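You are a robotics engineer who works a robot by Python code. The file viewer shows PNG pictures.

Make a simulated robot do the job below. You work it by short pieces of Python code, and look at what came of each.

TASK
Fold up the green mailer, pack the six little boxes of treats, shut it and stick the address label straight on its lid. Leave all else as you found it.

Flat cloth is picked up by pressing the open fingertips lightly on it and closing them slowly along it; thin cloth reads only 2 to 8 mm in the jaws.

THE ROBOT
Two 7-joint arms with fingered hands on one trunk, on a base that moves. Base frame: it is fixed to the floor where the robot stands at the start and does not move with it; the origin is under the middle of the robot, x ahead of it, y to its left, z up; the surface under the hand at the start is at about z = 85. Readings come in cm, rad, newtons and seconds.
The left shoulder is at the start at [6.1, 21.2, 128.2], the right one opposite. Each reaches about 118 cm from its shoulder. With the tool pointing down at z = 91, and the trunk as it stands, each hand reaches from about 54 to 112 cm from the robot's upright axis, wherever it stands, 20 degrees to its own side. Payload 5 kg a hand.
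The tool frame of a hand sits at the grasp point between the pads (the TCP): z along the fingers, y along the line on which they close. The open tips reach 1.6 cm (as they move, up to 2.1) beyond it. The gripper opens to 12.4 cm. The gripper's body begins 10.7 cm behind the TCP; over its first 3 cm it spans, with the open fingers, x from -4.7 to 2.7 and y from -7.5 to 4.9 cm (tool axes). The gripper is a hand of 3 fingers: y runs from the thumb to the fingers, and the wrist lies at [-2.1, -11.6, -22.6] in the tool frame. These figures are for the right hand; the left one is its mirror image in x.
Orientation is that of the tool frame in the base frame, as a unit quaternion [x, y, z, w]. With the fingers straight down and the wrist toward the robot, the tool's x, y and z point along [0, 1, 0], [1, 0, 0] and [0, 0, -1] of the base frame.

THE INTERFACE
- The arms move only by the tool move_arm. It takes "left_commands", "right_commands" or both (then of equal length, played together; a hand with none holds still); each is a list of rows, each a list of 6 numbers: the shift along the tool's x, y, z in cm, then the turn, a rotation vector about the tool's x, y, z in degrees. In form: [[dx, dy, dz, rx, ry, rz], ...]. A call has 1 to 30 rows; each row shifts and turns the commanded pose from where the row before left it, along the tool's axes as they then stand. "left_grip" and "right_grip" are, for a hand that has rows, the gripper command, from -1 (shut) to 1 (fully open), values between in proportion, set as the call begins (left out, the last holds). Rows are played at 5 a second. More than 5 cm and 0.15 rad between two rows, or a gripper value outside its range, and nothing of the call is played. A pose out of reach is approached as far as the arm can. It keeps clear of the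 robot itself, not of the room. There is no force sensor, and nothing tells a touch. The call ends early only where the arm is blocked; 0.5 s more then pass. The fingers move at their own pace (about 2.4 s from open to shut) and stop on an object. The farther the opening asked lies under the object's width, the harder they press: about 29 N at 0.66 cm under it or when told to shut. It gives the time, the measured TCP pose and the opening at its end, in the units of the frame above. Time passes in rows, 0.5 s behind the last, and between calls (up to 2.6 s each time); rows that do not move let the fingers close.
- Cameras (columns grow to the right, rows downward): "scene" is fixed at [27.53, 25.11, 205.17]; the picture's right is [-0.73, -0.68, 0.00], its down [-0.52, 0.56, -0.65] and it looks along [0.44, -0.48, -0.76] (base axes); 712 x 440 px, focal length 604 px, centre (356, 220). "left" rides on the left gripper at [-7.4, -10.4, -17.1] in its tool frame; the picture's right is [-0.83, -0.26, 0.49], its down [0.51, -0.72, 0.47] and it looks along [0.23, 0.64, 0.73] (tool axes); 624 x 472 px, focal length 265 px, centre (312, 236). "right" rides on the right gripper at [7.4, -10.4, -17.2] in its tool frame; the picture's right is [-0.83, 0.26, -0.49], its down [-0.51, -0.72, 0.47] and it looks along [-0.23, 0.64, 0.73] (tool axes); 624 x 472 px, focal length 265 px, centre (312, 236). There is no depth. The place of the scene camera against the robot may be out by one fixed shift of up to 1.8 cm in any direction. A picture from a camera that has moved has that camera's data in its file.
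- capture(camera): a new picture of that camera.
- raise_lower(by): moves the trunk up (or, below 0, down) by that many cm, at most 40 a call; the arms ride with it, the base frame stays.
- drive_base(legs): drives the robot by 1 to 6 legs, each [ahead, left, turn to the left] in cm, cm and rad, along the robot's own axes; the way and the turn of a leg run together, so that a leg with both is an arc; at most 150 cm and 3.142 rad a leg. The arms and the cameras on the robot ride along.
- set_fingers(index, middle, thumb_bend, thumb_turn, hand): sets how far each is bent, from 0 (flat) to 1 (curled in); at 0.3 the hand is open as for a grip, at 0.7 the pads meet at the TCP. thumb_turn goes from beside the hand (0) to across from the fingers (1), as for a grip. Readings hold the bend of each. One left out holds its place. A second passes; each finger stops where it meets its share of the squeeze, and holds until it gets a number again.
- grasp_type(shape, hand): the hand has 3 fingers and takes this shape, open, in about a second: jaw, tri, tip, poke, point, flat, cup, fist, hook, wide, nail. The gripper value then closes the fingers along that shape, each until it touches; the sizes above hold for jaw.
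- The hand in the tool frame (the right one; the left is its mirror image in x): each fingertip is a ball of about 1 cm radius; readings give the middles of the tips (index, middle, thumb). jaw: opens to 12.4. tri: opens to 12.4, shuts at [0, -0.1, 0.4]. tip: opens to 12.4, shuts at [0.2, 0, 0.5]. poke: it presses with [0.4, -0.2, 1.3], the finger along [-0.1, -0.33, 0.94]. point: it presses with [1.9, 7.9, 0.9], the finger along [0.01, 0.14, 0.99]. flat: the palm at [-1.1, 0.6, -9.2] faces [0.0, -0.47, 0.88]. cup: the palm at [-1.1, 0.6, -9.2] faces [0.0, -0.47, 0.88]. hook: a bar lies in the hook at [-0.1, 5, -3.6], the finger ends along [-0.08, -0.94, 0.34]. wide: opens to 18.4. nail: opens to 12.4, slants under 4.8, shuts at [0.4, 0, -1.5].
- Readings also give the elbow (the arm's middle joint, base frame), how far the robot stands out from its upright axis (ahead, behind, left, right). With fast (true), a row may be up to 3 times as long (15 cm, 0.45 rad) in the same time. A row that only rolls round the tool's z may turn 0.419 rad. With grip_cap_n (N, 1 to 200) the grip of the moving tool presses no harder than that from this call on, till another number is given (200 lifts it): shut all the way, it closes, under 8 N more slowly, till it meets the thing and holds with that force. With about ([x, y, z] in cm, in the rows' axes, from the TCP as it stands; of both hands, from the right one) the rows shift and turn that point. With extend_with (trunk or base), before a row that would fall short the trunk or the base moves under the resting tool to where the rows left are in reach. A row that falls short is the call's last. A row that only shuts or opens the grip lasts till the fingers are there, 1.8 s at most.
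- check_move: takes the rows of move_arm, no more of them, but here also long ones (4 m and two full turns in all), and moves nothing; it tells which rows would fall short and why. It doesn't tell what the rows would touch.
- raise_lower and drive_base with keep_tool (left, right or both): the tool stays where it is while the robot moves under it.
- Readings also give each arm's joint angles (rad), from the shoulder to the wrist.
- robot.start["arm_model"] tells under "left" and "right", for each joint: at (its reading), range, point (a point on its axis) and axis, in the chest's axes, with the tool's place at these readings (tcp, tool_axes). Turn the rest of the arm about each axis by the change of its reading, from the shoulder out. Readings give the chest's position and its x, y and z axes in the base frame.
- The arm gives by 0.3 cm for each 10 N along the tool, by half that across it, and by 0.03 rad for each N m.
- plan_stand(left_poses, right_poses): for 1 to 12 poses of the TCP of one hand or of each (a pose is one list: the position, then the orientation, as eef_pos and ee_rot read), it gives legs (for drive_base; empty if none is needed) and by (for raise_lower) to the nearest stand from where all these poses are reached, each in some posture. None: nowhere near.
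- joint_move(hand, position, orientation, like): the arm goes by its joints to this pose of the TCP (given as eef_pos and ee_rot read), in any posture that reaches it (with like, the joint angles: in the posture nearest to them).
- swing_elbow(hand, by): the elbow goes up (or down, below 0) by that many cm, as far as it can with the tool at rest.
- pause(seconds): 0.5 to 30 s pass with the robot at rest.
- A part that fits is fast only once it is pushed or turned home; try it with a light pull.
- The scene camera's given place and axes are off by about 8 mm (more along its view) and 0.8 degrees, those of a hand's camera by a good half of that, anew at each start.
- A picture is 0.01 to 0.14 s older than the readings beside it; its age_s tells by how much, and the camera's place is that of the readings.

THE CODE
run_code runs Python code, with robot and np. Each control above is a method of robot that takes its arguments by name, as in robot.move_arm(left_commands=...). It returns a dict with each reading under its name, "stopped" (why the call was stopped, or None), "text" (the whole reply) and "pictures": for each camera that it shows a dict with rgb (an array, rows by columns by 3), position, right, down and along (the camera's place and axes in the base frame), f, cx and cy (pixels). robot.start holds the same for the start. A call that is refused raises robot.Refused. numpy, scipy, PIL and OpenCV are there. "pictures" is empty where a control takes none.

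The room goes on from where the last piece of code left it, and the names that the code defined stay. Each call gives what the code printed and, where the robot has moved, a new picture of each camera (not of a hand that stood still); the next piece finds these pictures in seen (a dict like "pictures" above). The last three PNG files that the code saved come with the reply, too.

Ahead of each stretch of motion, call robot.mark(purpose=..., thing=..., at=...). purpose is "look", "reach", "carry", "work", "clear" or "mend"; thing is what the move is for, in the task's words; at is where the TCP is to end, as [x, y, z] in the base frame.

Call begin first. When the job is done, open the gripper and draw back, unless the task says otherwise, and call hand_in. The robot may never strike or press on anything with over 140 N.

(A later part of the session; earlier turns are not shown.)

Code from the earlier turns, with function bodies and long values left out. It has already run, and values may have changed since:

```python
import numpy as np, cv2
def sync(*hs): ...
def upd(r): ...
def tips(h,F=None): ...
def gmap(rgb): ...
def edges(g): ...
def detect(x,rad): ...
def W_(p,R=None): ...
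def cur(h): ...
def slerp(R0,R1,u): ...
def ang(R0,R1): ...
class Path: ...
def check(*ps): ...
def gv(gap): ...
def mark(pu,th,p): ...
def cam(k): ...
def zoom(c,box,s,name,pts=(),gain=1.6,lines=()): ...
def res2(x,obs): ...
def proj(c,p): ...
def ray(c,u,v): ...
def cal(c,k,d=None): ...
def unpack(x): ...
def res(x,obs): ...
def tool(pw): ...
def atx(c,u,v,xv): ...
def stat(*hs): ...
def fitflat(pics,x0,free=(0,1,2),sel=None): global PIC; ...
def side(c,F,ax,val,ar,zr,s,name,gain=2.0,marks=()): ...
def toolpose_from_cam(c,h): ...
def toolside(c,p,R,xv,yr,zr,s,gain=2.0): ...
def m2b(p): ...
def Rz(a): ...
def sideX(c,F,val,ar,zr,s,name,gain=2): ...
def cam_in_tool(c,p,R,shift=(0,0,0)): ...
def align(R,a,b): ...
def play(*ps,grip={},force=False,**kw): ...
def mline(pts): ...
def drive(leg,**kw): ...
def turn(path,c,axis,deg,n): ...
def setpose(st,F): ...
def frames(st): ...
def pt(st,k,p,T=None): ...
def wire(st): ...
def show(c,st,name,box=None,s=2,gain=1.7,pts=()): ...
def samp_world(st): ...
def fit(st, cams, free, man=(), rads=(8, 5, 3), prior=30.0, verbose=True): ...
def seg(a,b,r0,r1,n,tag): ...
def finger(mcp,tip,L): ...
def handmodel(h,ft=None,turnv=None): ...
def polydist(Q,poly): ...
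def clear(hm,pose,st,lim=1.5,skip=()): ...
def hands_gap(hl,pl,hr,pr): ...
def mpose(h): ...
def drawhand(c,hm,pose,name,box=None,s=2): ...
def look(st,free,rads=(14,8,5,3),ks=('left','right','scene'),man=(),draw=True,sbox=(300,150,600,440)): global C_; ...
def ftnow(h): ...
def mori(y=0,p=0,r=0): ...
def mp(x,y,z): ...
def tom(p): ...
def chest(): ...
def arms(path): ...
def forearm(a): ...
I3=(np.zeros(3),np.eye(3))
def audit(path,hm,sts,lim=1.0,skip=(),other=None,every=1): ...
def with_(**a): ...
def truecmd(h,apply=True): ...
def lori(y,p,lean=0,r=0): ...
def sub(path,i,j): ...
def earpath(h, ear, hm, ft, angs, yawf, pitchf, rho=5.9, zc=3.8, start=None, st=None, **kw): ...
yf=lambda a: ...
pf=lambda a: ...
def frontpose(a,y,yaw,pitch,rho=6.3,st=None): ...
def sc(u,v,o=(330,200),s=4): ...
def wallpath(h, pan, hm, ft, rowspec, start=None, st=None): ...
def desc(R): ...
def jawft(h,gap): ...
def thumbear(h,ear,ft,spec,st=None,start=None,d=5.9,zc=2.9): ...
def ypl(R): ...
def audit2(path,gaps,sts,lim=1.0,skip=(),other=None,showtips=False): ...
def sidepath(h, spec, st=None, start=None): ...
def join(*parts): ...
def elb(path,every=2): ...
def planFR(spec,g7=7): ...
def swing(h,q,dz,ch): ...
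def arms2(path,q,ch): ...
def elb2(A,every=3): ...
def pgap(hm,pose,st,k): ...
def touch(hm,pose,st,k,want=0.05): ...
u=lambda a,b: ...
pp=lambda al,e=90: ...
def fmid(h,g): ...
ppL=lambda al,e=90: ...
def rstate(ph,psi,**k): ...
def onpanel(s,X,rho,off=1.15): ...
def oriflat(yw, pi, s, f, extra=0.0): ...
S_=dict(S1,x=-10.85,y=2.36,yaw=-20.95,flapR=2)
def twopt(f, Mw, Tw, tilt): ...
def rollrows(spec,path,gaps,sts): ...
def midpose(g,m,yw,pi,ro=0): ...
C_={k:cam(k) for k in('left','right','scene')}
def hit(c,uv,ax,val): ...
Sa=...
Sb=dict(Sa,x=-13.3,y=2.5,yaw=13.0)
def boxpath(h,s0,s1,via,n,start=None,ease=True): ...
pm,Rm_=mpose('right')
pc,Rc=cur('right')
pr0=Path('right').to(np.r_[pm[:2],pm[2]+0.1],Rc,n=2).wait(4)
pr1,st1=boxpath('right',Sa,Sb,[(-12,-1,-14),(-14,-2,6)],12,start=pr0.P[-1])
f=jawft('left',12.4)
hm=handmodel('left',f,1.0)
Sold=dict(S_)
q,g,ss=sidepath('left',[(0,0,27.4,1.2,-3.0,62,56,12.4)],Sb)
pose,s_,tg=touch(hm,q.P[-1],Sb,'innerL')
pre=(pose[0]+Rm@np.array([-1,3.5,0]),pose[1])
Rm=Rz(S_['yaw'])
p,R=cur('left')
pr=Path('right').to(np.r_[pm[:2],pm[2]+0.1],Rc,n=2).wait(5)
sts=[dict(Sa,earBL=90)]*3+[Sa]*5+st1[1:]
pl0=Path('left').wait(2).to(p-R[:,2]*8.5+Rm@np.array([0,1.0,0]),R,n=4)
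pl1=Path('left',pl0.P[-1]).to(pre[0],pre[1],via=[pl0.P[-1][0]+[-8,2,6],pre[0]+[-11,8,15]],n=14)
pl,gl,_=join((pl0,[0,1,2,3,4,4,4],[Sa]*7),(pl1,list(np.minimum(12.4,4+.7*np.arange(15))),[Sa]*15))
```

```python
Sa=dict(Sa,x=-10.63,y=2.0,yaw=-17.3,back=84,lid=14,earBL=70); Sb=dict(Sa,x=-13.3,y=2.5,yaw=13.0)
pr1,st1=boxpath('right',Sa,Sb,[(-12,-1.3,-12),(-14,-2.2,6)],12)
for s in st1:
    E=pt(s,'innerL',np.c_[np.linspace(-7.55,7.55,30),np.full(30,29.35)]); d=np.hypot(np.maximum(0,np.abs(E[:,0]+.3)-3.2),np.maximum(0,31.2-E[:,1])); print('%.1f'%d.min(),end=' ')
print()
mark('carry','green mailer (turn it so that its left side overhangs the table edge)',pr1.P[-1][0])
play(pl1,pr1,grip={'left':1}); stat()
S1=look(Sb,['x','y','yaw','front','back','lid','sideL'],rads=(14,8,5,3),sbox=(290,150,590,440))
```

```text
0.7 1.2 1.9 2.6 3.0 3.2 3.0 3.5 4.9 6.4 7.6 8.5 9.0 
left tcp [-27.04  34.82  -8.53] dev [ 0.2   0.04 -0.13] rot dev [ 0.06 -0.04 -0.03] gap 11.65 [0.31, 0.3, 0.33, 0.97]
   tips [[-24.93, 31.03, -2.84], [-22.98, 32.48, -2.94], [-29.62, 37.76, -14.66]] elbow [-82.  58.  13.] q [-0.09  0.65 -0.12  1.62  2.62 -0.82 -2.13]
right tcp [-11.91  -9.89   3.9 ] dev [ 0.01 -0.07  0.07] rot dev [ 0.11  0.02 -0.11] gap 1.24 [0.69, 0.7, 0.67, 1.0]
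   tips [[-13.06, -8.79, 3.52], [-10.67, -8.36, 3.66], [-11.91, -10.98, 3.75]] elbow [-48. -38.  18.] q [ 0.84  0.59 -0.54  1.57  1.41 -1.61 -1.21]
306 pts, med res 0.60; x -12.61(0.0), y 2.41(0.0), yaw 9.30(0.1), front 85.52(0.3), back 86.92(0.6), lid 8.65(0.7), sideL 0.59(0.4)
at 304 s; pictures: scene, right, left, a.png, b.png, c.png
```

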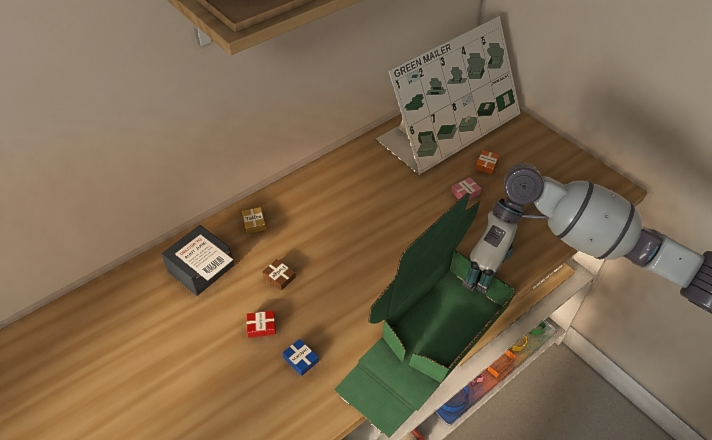

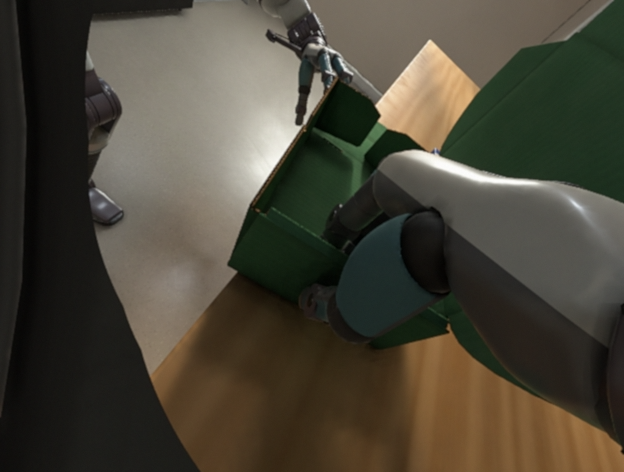

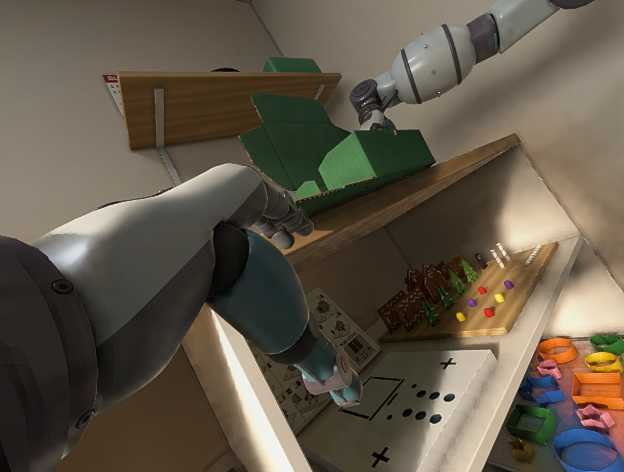

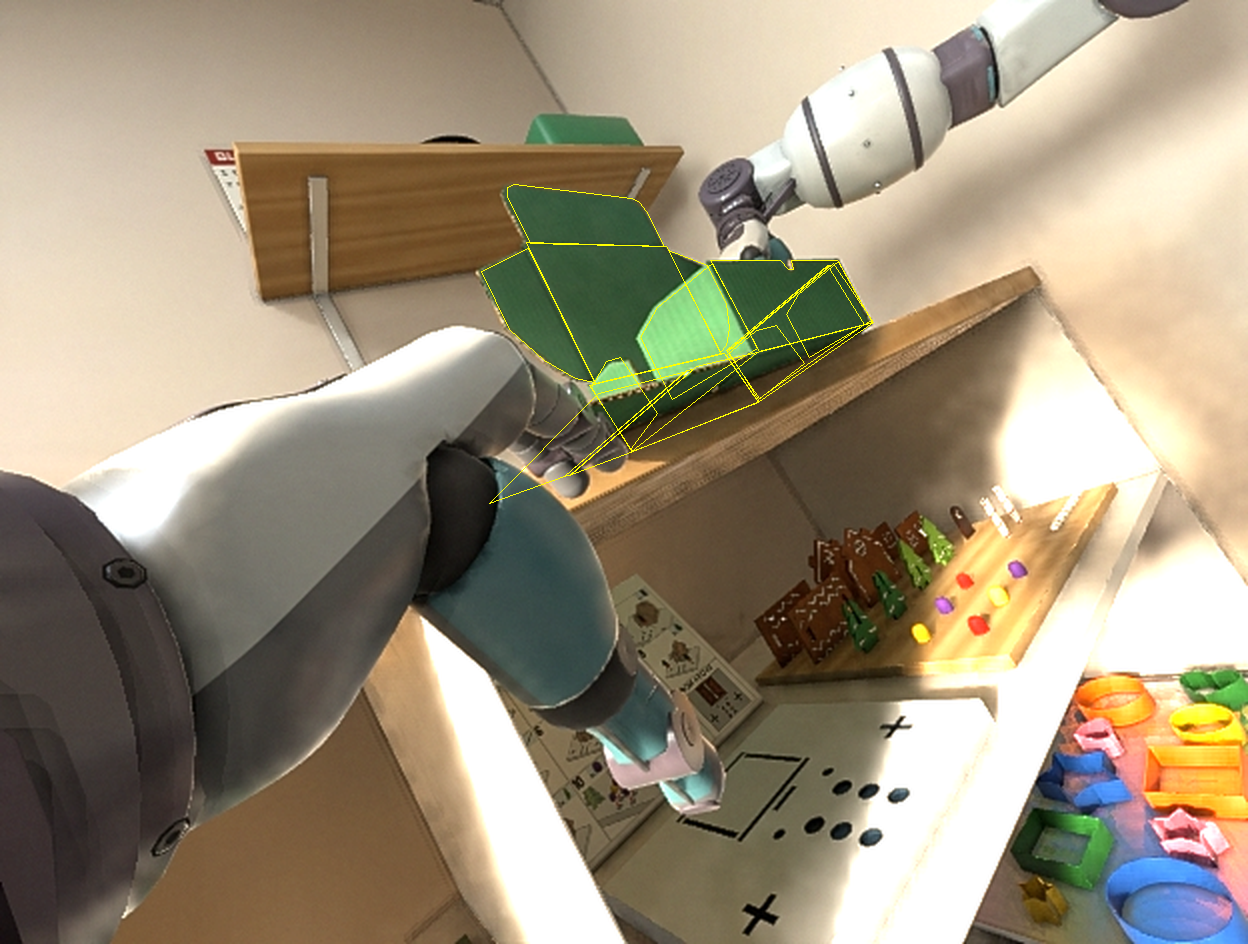

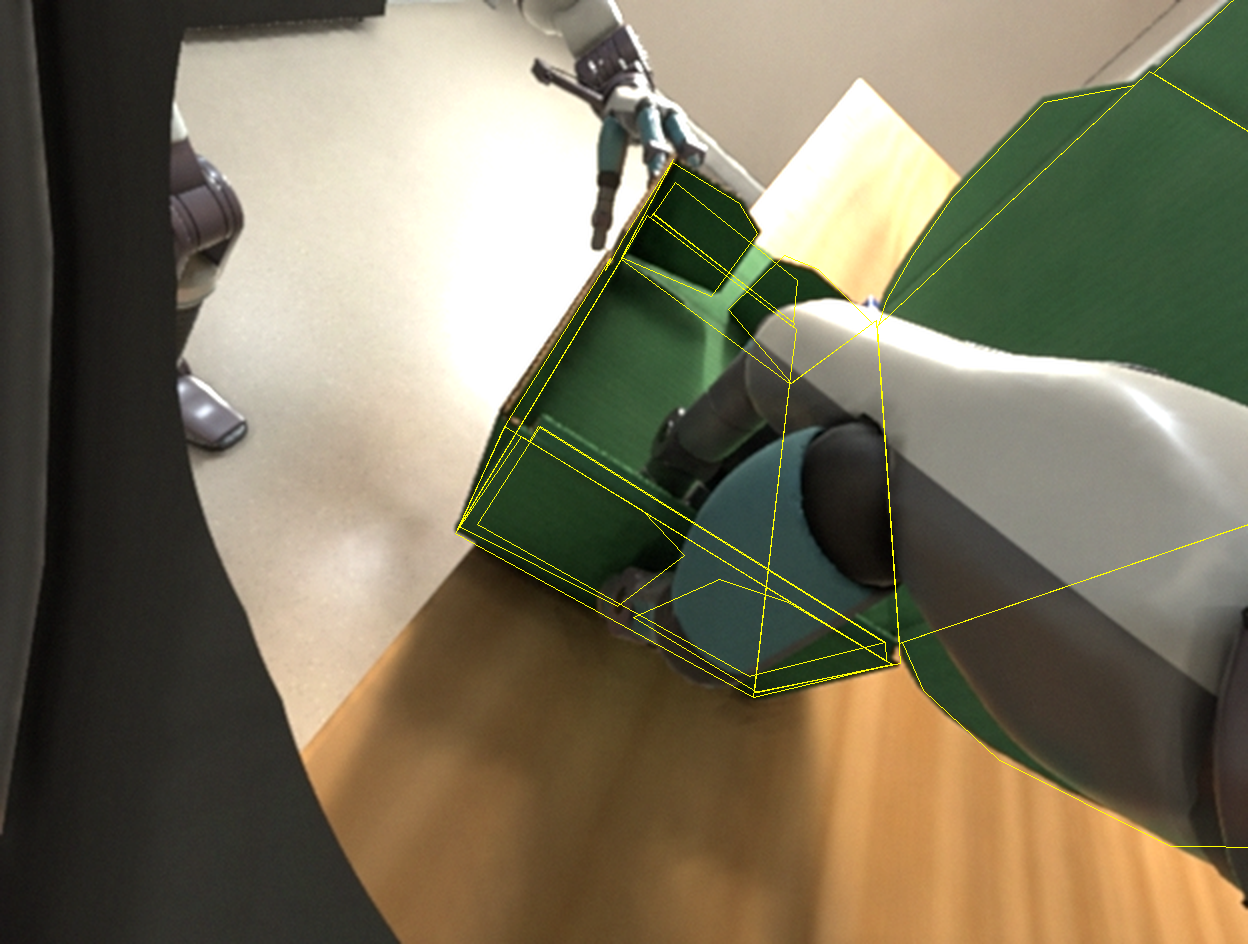

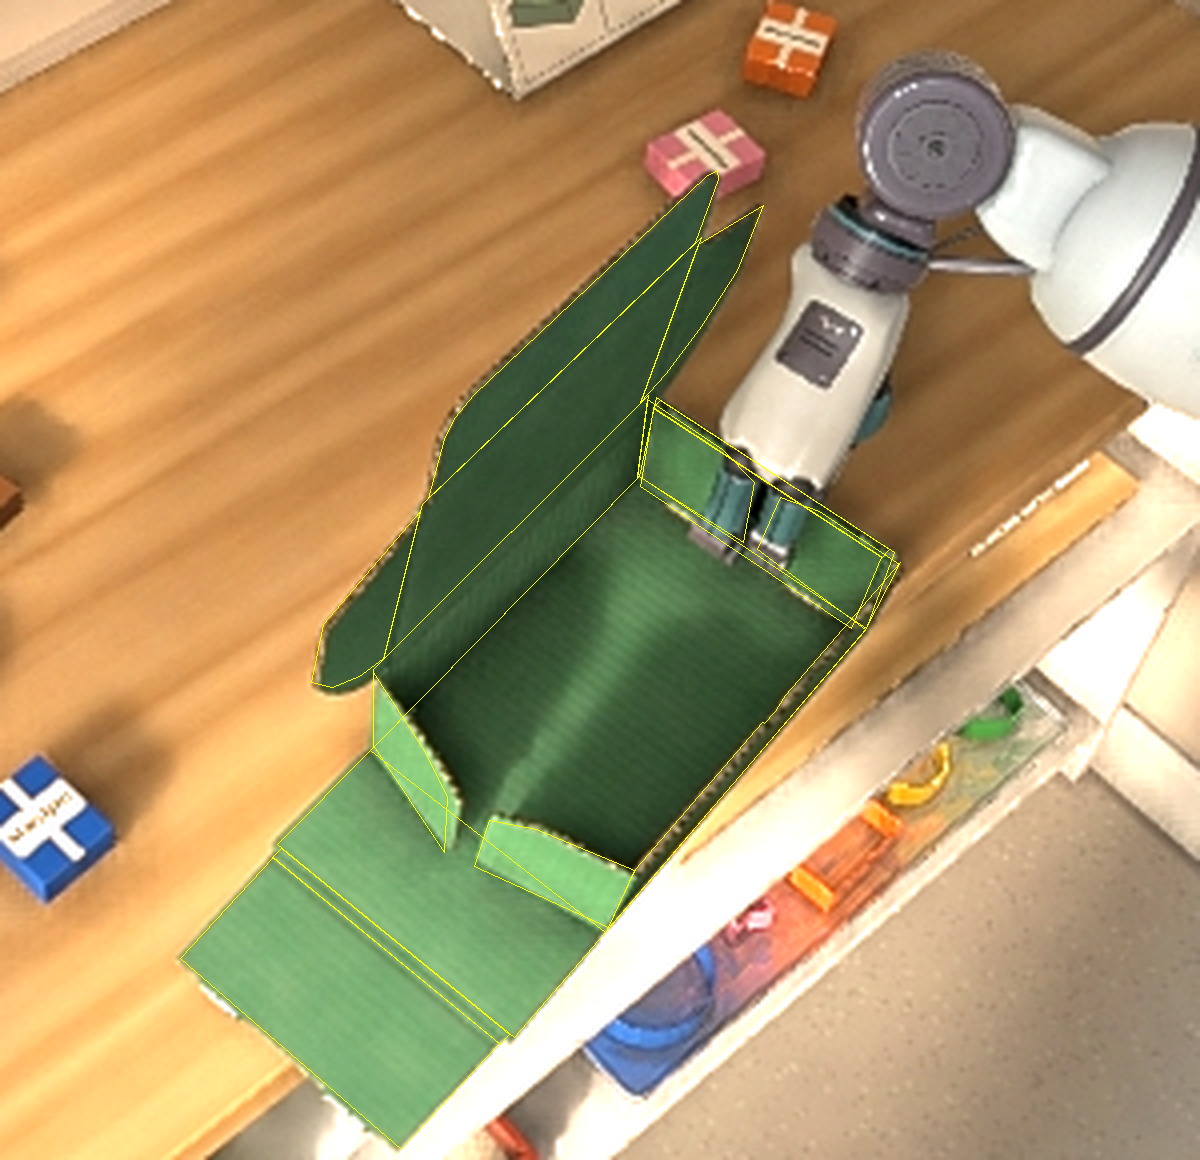

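```python
S_.update(S1); Rm=Rz(S_['yaw']); print(tom(cur('right')[0]),ypl(cur('right')[1]))
p,R=cur('right')
pr=Path('right').wait(2).to(mp(-1.6,-11.6,9.0),mori(91,0),n=3)
mark('clear','right wall of the green mailer',pr.P[-1][0])
play(pr,grip={'right':gv(5)}); stat('right'); print(tom(tips('right')).round(2))
S1=look(S_,['x','y','yaw','front','back','lid','sideR'],rads=(8,5,3),sbox=(400,210,540,350)); zoom(C_['scene'],(430,230,530,330),10,'c.png',gain=2.5)
```

```text
[ -1.29 -12.18   3.83] (np.float64(91.2), np.float64(-0.0), np.float64(-0.0))
right tcp [-12.35  -9.33   8.92] dev [-0.03 -0.03 -0.08] rot dev [0.11 0.02 0.05] gap 4.26 [0.58, 0.56, 0.57, 1.0]
   tips [[-13.72, -6.62, 8.44], [-11.3, -5.88, 8.47], [-11.76, -12.38, 8.6]] elbow [-46. -38.  19.] q [ 0.88  0.61 -0.52  1.64  1.44 -1.66 -1.12]
[[ -2.55  -8.73   8.44]
 [ -0.04  -8.4    8.47]
 [ -1.55 -14.73   8.6 ]]
206 pts, med res 0.56; x -12.76(0.0), y 1.94(0.0), yaw 8.61(0.1), front 81.65(0.5), back 83.07(0.8), lid 15.96(1.3), sideR 81.48(0.6)
at 309 s; pictures: scene, right, a.png, b.png, c.png
```

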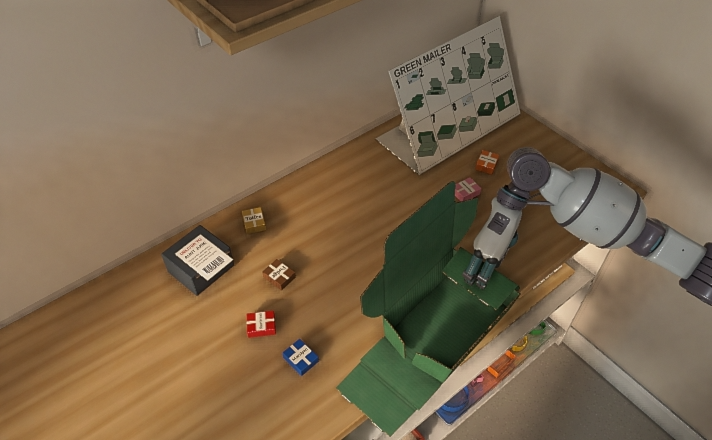

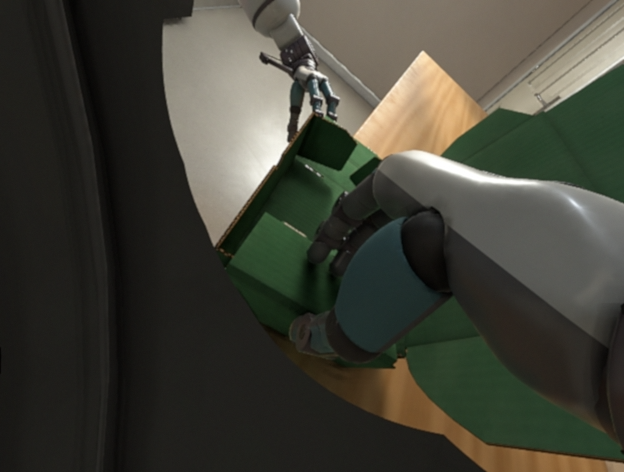

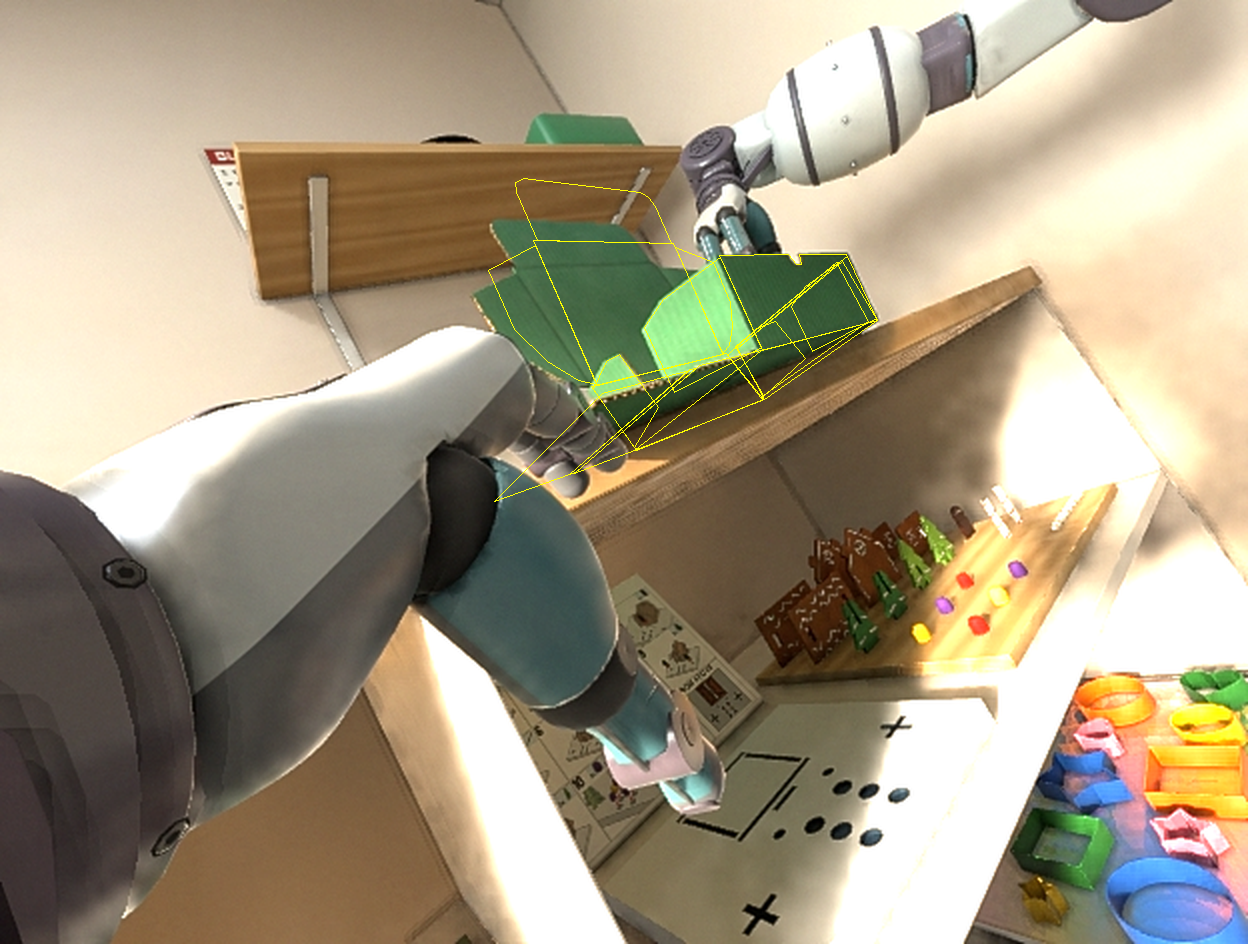

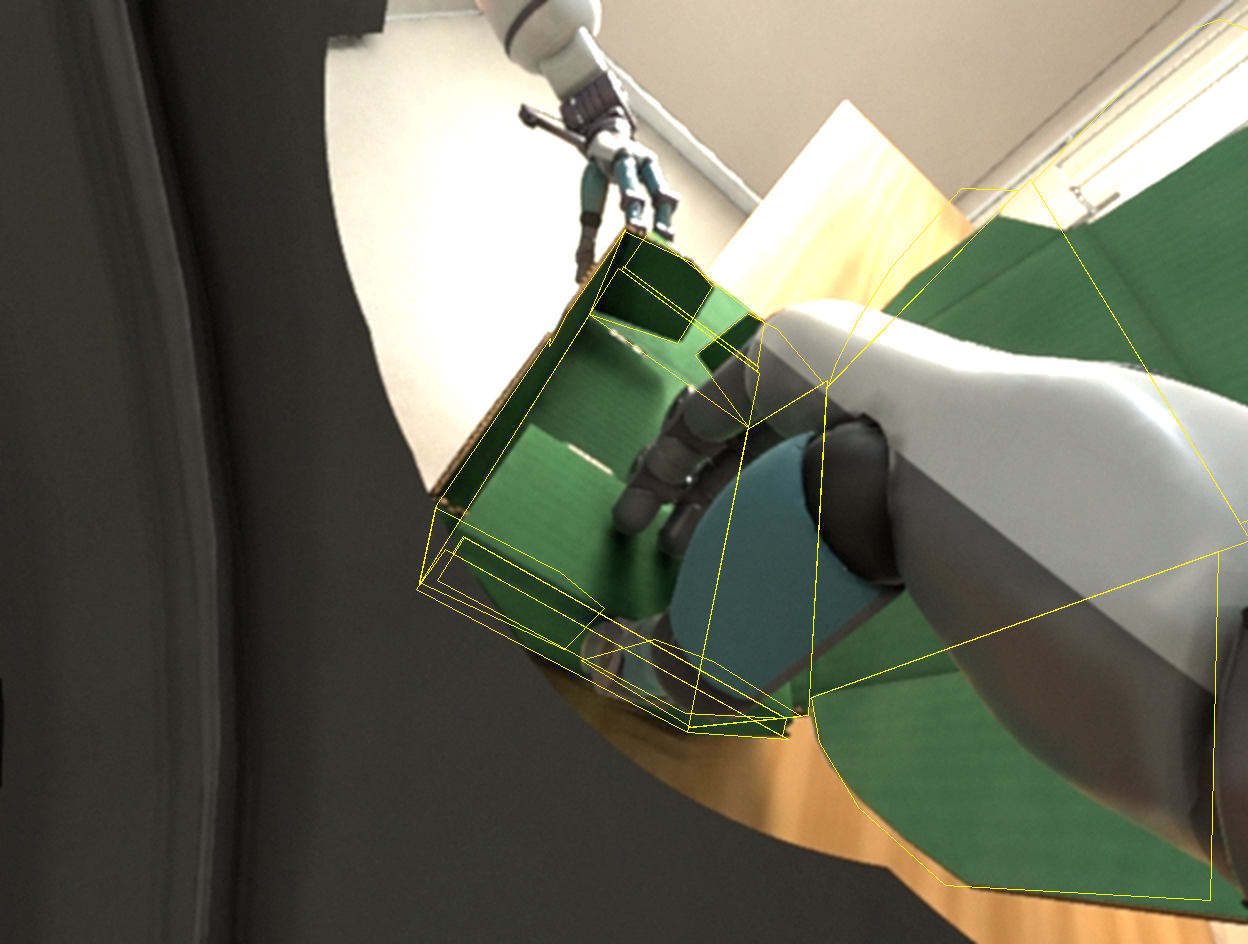

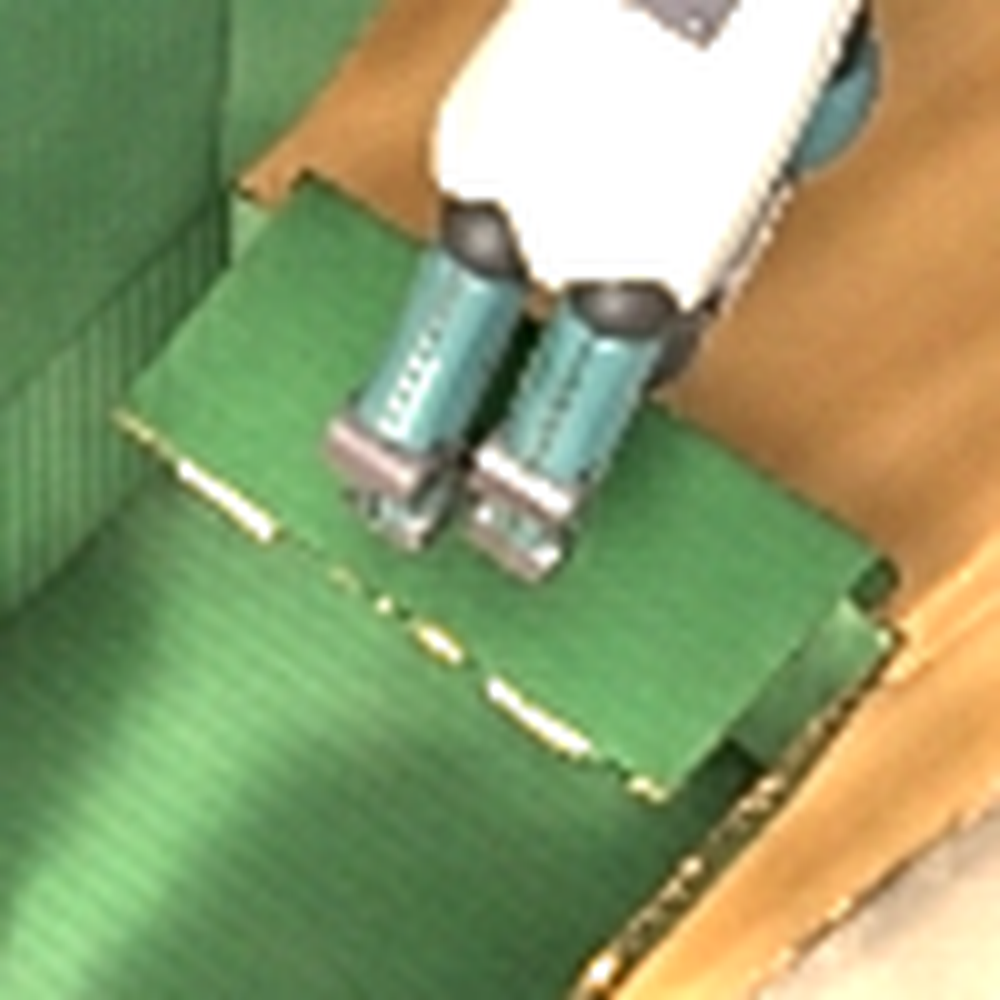

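```python
cS=C_['scene']
sp=lambda a,b:(430+a/10,230+b/10)
man=[(cS,'innerR',(7.55,-28.95),sp(115,412)),(cS,'innerR',(-7.55,-28.95),sp(660,800)),(cS,'innerR',(7.8,-21.35),sp(302,178)),(cS,'innerR',(-7.8,-21.35),sp(880,557)),(cS,'front',(-15.9,-12.5),sp(900,635)),(cS,'back',(16.05,-12.5),sp(237,188)),
 (C_['right'],'innerR',(-7.55,-28.95),(531/2,425/2)),(C_['left'],'tuck',(39.1,10.3),(493/2,221/2))]
S1=fit(dict(S1,back=74,lid=5,sideR=82,spineR=50,innerR=58),[C_[k] for k in C_],['x','y','yaw','front','back','lid','sideR','spineR','innerR','earFL','earBL'],man=man,rads=(0,10,6,3))
show(C_['left'],S1,'a.png',(200,70,470,250),4); show(C_['right'],S1,'b.png'); show(cS,S1,'c.png',(320,160,560,440),4)
```

```text
273 pts, med res 0.35; x -12.97(0.0), y 2.00(0.0), yaw 8.11(0.1), front 83.67(0.3), back 82.52(0.6), lid 2.27(0.8), sideR 80.89(0.5), spineR 55.97(5.9), innerR 55.39(5.9), earFL 38.67(5.0), earBL 68.86(4.4)
at 309 s; pictures: a.png, b.png, c.png
```

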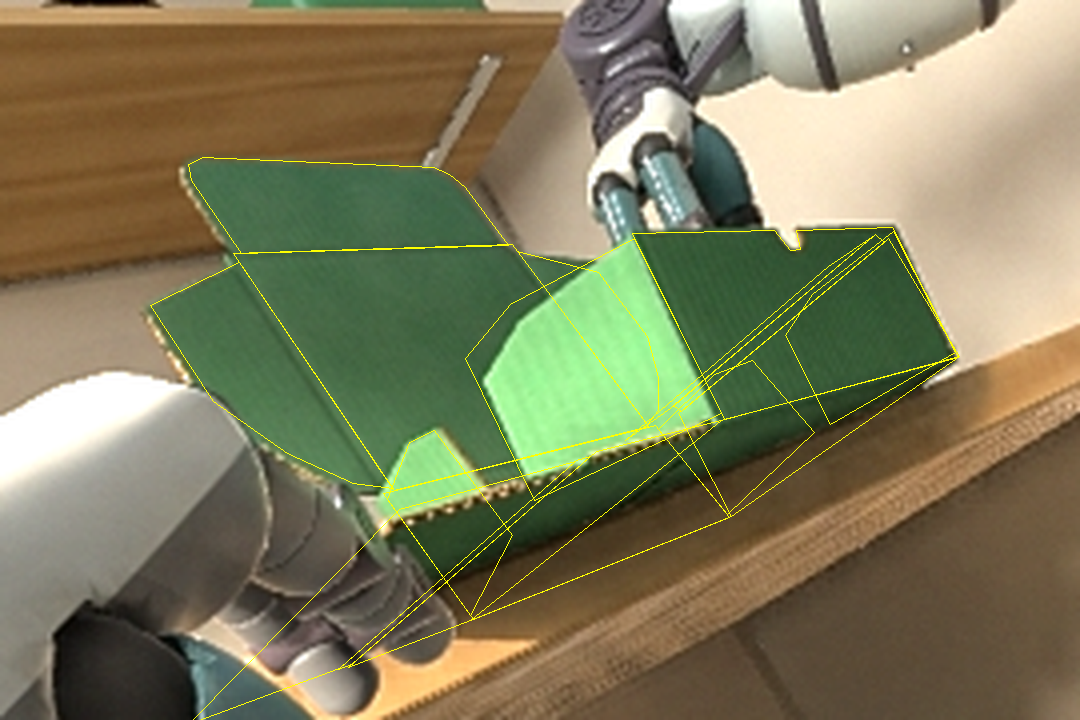

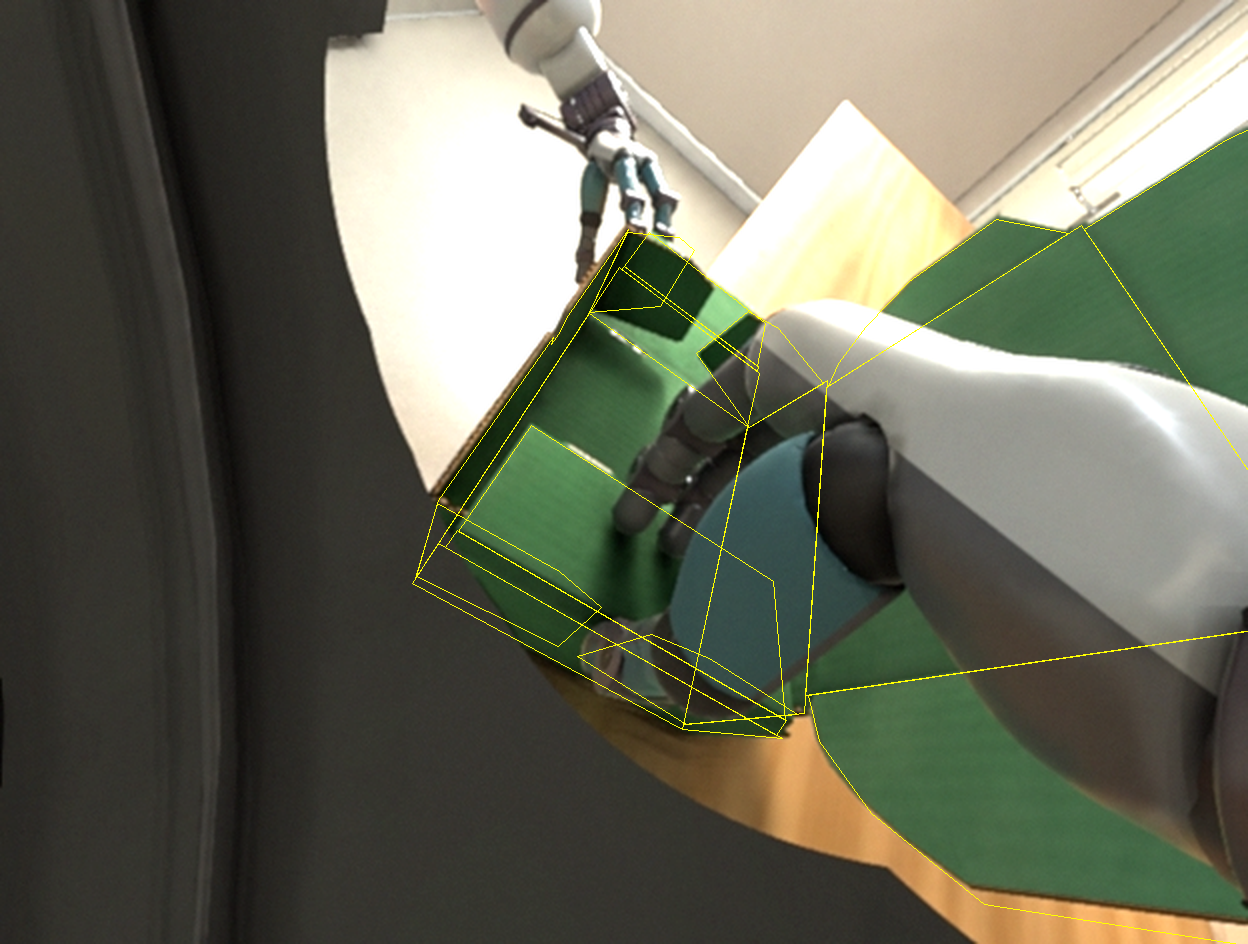

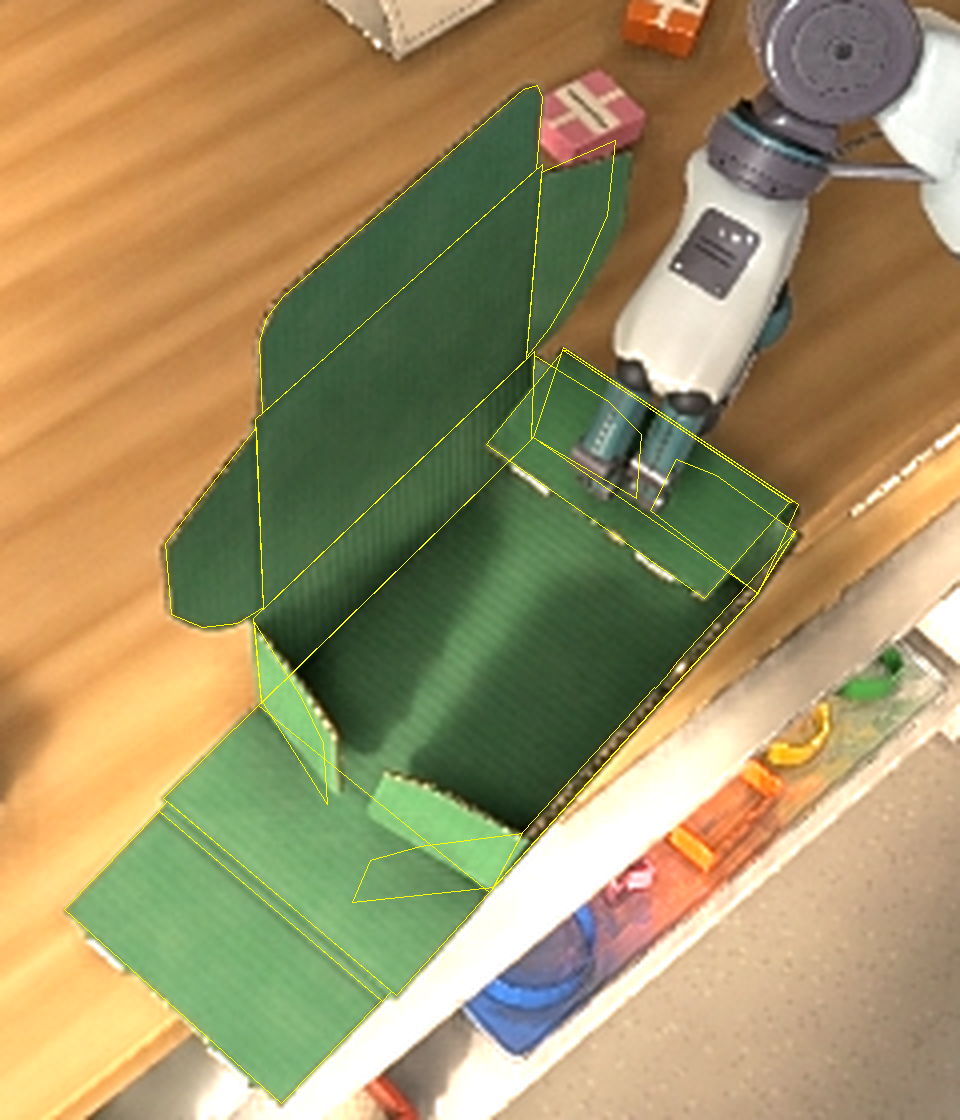

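```python
S_.update(S1); S_.update(earFL=73,earBL=69,flapR=0); Rm=Rz(S_['yaw'])
p,R=mpose('right'); fn=ftnow('right'); print(fn.round(2),tom(fn@R.T+p).round(2),tom(p),ypl(R))
pr=Path('right'); gr=[4.4]; sts=[S_]
for X,Y,z,ph,psi in [(-.6,-11.9,8.4,81,108),(-.2,-12.1,7.4,80,120),(.3,-11.9,6.3,82,130),(.8,-11.5,5.3,85,137),(1.2,-11.3,4.4,87,143),(1.4,-11.4,3.8,87,148)]:
    pr.P.append((mp(X,Y,z),mori(91,0))); gr.append(4.4); sts.append(rstate(ph,psi))
audit2(pr,gr,sts,showtips=True)
Sw=dict(S_,sideR=90,spineR=90,innerR=90,back=86,front=86,lid=9)
fl=jawft('left',0); Rl=lori(-80,0,12)
top=lambda z,Y=-12.15,X=-4.8: mp(X,Y,z)-Rl@fl[0]
p,R=cur('left')
pl=Path('left').to(top(11.0),Rl,via=[p+[-9,7,14],p+[0,-5,36],top(20)+[-3,4,0]],n=20)
gl=list(np.maximum(0,12.4-.7*np.arange(21)))
prx=Path('right',(mp(1.4,-12.4,2.9),mori(91,0)))
audit2(pl,gl,[Sw],lim=2.5,other=(handmodel('right',jawft('right',.5)),prx))
audit2(Path('left',(top(8.9),Rl)),[0],[Sw],lim=2.5,other=(handmodel('right',jawft('right',.5)),prx),showtips=True)
audit2(prx,[.5],[Sw],lim=2)
```

```text
[[ 0.79  3.41  0.53]
 [-1.71  3.42  0.53]
 [-0.04 -3.63  0.41]] [[ -1.91  -7.92   8.4 ]
 [  0.59  -7.82   8.4 ]
 [ -0.8  -14.92   8.5 ]] [ -0.99 -11.3    8.92] (np.float64(92.2), np.float64(0.1), np.float64(-0.0))
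0  el [-47. -38.  19.] m0.35     sideR/thumbT -0.2 spineR/thumbT -0.2 innerR/thumbT -0.0 innerR/indexT 0.2 innerR/middleT 0.2 [[-1.9, -8.1, 8.5], [0.5, -8.0, 8.5], [-0.9, -14.5, 8.7]]
1  el [-47. -38.  19.] m0.36     innerR/indexT -0.0 innerR/middleT -0.0 sideR/thumbT 0.1 spineR/thumbT 0.1 innerR/thumbT 0.6 innerR/index3 1.0 innerR/middle3 1.0 [[-1.5, -8.8, 7.9], [0.9, -8.7, 7.9], [-0.6, -15.2, 8.1]]
2  el [-47. -38.  19.] m0.37     innerR/indexT 0.1 innerR/middleT 0.1 sideR/thumbT 0.2 spineR/thumbT 0.3 sideR/thumb3 0.7 spineR/thumb3 0.7 [[-1.1, -9.0, 6.9], [1.3, -8.9, 6.9], [-0.2, -15.4, 7.1]]
3  el [-47. -38.  19.] m0.38     innerR/indexT -0.1 innerR/middleT -0.0 sideR/thumbT 0.4 sideR/thumb3 0.6 spineR/thumb3 0.7 innerR/index3 1.0 [[-0.6, -8.8, 5.8], [1.8, -8.7, 5.8], [0.3, -15.2, 6.0]]
4  el [-47. -37.  18.] m0.39     innerR/indexT -0.2 innerR/middleT -0.1 sideR/thumbT 0.4 sideR/thumb3 0.7 innerR/index3 0.9 innerR/middle3 1.0 [[-0.1, -8.4, 4.8], [2.3, -8.3, 4.8], [0.8, -14.8, 5.0]]
5  el [-46. -37.  18.] m0.40     innerR/indexT -0.2 innerR/middleT -0.2 sideR/thumbT 0.5 innerR/index3 0.8 sideR/thumb3 0.8 earBR/thumbT 0.9 innerR/middle3 0.9 [[0.3, -8.2, 3.9], [2.7, -8.1, 3.9], [1.2, -14.6, 4.1]]
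6  el [-46. -37.  18.] m0.41     innerR/indexT -0.1 innerR/middleT -0.0 sideR/thumbT 0.6 innerR/index3 0.9 sideR/thumb3 0.9 [[0.5, -8.3, 3.3], [2.9, -8.2, 3.3], [1.4, -14.7, 3.5]]
0  el [-82.  59.  13.] m0.24     innerL/index3 2.2 innerL/indexT 2.3 
1  el [-84.  62.  16.] m0.25     innerL/indexT 2.2 
2  el [-85.  64.  19.] m0.25      
3  el [-85.  67.  22.] m0.26      
4  el [-84.  70.  25.] m0.28      
5  el [-82.  72.  29.] m0.29      
6  el [-79.  74.  33.] m0.30      
7  el [-74.  76.  37.] m0.24      
8  el [-69.  77.  41.] m0.19      
9  el [-62.  76.  47.] m0.16      
10  el [-56.  75.  50.] m0.11      
11  el [-50.  72.  54.] m0.00      
12  el [-45.  68.  58.] m0.00      
13  el [-40.  62.  62.] m0.00      
14  el [-37.  56.  67.] m0.00      
15  el [-34.  49.  70.] m0.00      
16  el [-33.  42.  73.] m0.00 ERR     
17  el [-32.  36.  74.] m0.00 ERR     
18  el [-32.  30.  74.] m0.00 ERR   (3.2, 'middleT', 'palm')  
19  el [-32.  25.  74.] m0.00 ERR   (1.0, 'middleT', 'palm')  
20  el [-32.  21.  72.] m0.00 ERR   (0.4, 'middle2', 'palm') innerR/indexT 2.0 sideR/indexT 2.0 spineR/indexT 2.0 earFR/indexT 2.3 innerR/middleT 2.5 spineR/middleT 2.5 
0  el [-31.  21.  70.] m0.00 ERR   (0.8, 'middle1', 'palm') innerR/indexT -0.1 spineR/indexT -0.1 sideR/indexT 0.0 earFR/indexT 0.2 innerR/middleT 0.4 spineR/middleT 0.4 sideR/index3 0.7 sideR/middleT 0.7 [[-4.8, -12.1, 8.9], [-2.5, -11.7, 9.4], [-4.4, -9.9, 9.1]]
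0  el [-47. -37.  18.] m0.41  tab middleT 1.4   innerR/indexT -0.2 innerR/middleT -0.2 sideR/thumbT -0.1 earBR/thumbT 0.1 earBR/indexT 0.3 earBR/middleT 0.3 innerR/index3 0.4 flapR/flange 0.5
at 312 s; pictures: scene, right
```

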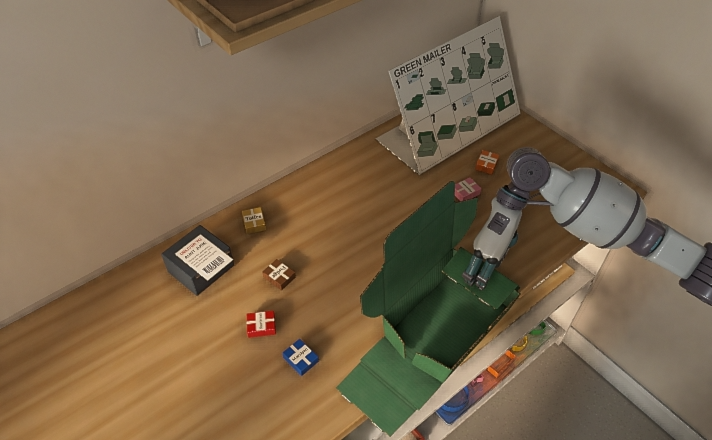

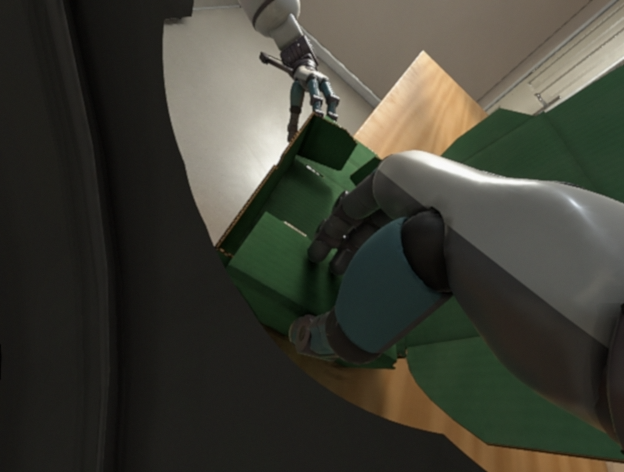

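```python
p,R=cur('left'); hr=handmodel('right',jawft('right',.5))
for yw,pi,ln in ((-55,25,0),(-45,25,0),(-60,35,0),(-40,15,8),(-70,30,8),(-50,35,8)):
    Rl=lori(yw,pi,ln); top=lambda z,Y=-12.1,X=-4.8: mp(X,Y,z)-Rl@fl[2]
    pl=Path('left').to(top(11.0),Rl,via=[p+[-8,7,12],p+[-2,0,30],top(18)+[-4,8,0]],n=18).to(top(8.95),n=1)
    A=arms(pl); print(yw,pi,ln,A[-1][2].round(2)); elb2(A,4)
    audit2(Path('left',(top(8.95),Rl)),[0],[Sw],lim=1.5,other=(hr,prx),showtips=True)
    fa=forearm(A[-1]); fr=forearm(arms(prx)[0]); hl=handmodel('left',fl,1.0); CL=np.vstack([hl[0]@Rl.T+top(8.95),fa[0]]); CR=np.vstack([hr[0]@prx.P[0][1].T+prx.P[0][0],fr[0]])
    print('   arms gap',hands_gap((CL,np.r_[hl[1],fa[1]],hl[2]+fa[2]),I3,(CR,np.r_[hr[1],fr[1]],hr[2]+fr[2]),I3))
```

```text
-55 25 0 [ 2.16 -0.01 -2.57  1.95  2.86  0.83 -0.57]
0:(-82,59,13) 4:(-86,68,24) 8:(-70,75,33) 12:(-47,69,40) 16:(-28,44,60)
   min elbow Y 26.8 min margin 0.0 err 0.0512
0  el [-26.  31.  61.] m0.00 ERR   (-0.5, 'middle1', 'palm') innerR/thumbT -0.1 spineR/thumbT -0.1 sideR/thumbT 0.1 earFR/thumbT 0.2 sideR/middleT 0.7 spineR/middleT 0.7 innerR/middleT 0.9 earFR/middleT 1.2 [[-4.3, -14.2, 9.7], [-2.4, -12.8, 9.7], [-4.8, -12.1, 8.9]]
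   arms gap (-0.5, 'middle1', 'palm')
-45 25 0 [ 2.19 -0.1  -2.57  1.99  2.86  0.99 -0.54]
0:(-82,59,13) 4:(-86,68,24) 8:(-71,74,32) 12:(-46,68,39) 16:(-29,32,67)
   min elbow Y 21.7 min margin 0.0 err 0.3161
0  el [-36.  47.  24.] m0.00 ERR   (-0.5, 'middle1', 'palm') innerR/thumbT -0.1 spineR/thumbT -0.1 sideR/thumbT 0.1 earFR/thumbT 0.2 innerR/middleT 0.7 spineR/middleT 0.7 sideR/middleT 0.8 sideR/indexT 1.1 [[-4.0, -14.0, 9.7], [-2.3, -12.3, 9.7], [-4.8, -12.1, 8.9]]
   arms gap (-0.5, 'middle1', 'palm')
-60 35 0 [ 1.56  0.48 -1.92  1.95  2.82  0.63 -1.43]
0:(-82,59,13) 4:(-86,67,23) 8:(-74,73,29) 12:(-53,70,32) 16:(-36,57,37)
   min elbow Y 49.0 min margin 0.0 err 0.001
0  el [-32.  50.  35.] m0.00    (0.3, 'middle1', 'palm') innerR/thumbT -0.1 spineR/thumbT -0.1 sideR/thumbT 0.1 earFR/thumbT 0.2 sideR/middleT 1.0 spineR/middleT 1.0 innerR/thumb3 1.1 spineR/thumb3 1.1 [[-4.6, -14.0, 10.1], [-2.5, -12.8, 10.1], [-4.8, -12.1, 8.9]]
   arms gap (0.3, 'middle1', 'palm')
-40 15 8 [ 2.27 -0.22 -2.57  2.03  2.86  1.02 -0.56]
0:(-82,59,13) 4:(-87,68,24) 8:(-70,75,33) 12:(-42,66,44) 16:(-30,26,71)
   min elbow Y 12.2 min margin 0.0 err 0.6403
0  el [-60.  25.   4.] m0.00 ERR   (-0.6, 'middle1', 'palm') innerR/thumbT -0.1 spineR/thumbT -0.1 sideR/thumbT 0.1 earFR/thumbT 0.2 innerR/middleT 0.7 spineR/middleT 0.7 sideR/middleT 0.8 sideR/indexT 1.0 [[-3.8, -14.0, 9.5], [-2.3, -12.2, 9.8], [-4.8, -12.1, 8.9]]
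   arms gap (-0.6, 'middle1', 'palm')
-70 30 8 [ 1.63  0.47 -1.98  1.92  2.82  0.49 -1.54]
0:(-82,59,13) 4:(-85,68,23) 8:(-73,73,30) 12:(-50,70,36) 16:(-34,57,41)
   min elbow Y 48.5 min margin 0.0 err 0.001
0  el [-30.  49.  39.] m0.00    (1.0, 'middle1', 'palm') innerR/thumbT -0.1 spineR/thumbT -0.1 sideR/thumbT 0.1 earFR/thumbT 0.2 innerR/thumb3 1.2 sideR/middleT 1.2 spineR/middleT 1.2 spineR/thumb3 1.2 [[-5.0, -14.1, 9.9], [-2.8, -13.3, 10.2], [-4.8, -12.1, 8.9]]
   arms gap (1.0, 'middle1', 'palm')
-50 35 8 [ 1.06  0.48 -1.43  1.99  2.81  0.79 -1.99]
0:(-82,59,13) 4:(-87,66,22) 8:(-76,71,26) 12:(-58,68,25) 16:(-43,56,23)
   min elbow Y 48.7 min margin 0.0 err 0.001
0  el [-44.  48.  17.] m0.00    (0.8, 'middle2', 'palm') innerR/thumbT -0.1 spineR/thumbT -0.1 sideR/thumbT 0.1 earFR/thumbT 0.2 innerR/thumb3 0.9 spineR/thumb3 0.9 earFR/thumb3 1.4 innerR/middleT 1.4 [[-4.4, -14.0, 10.1], [-2.6, -12.4, 10.4], [-4.8, -12.1, 8.9]]
   arms gap (0.8, 'middle2', 'palm')
at 312 s; pictures: none, as the robot has not moved
```

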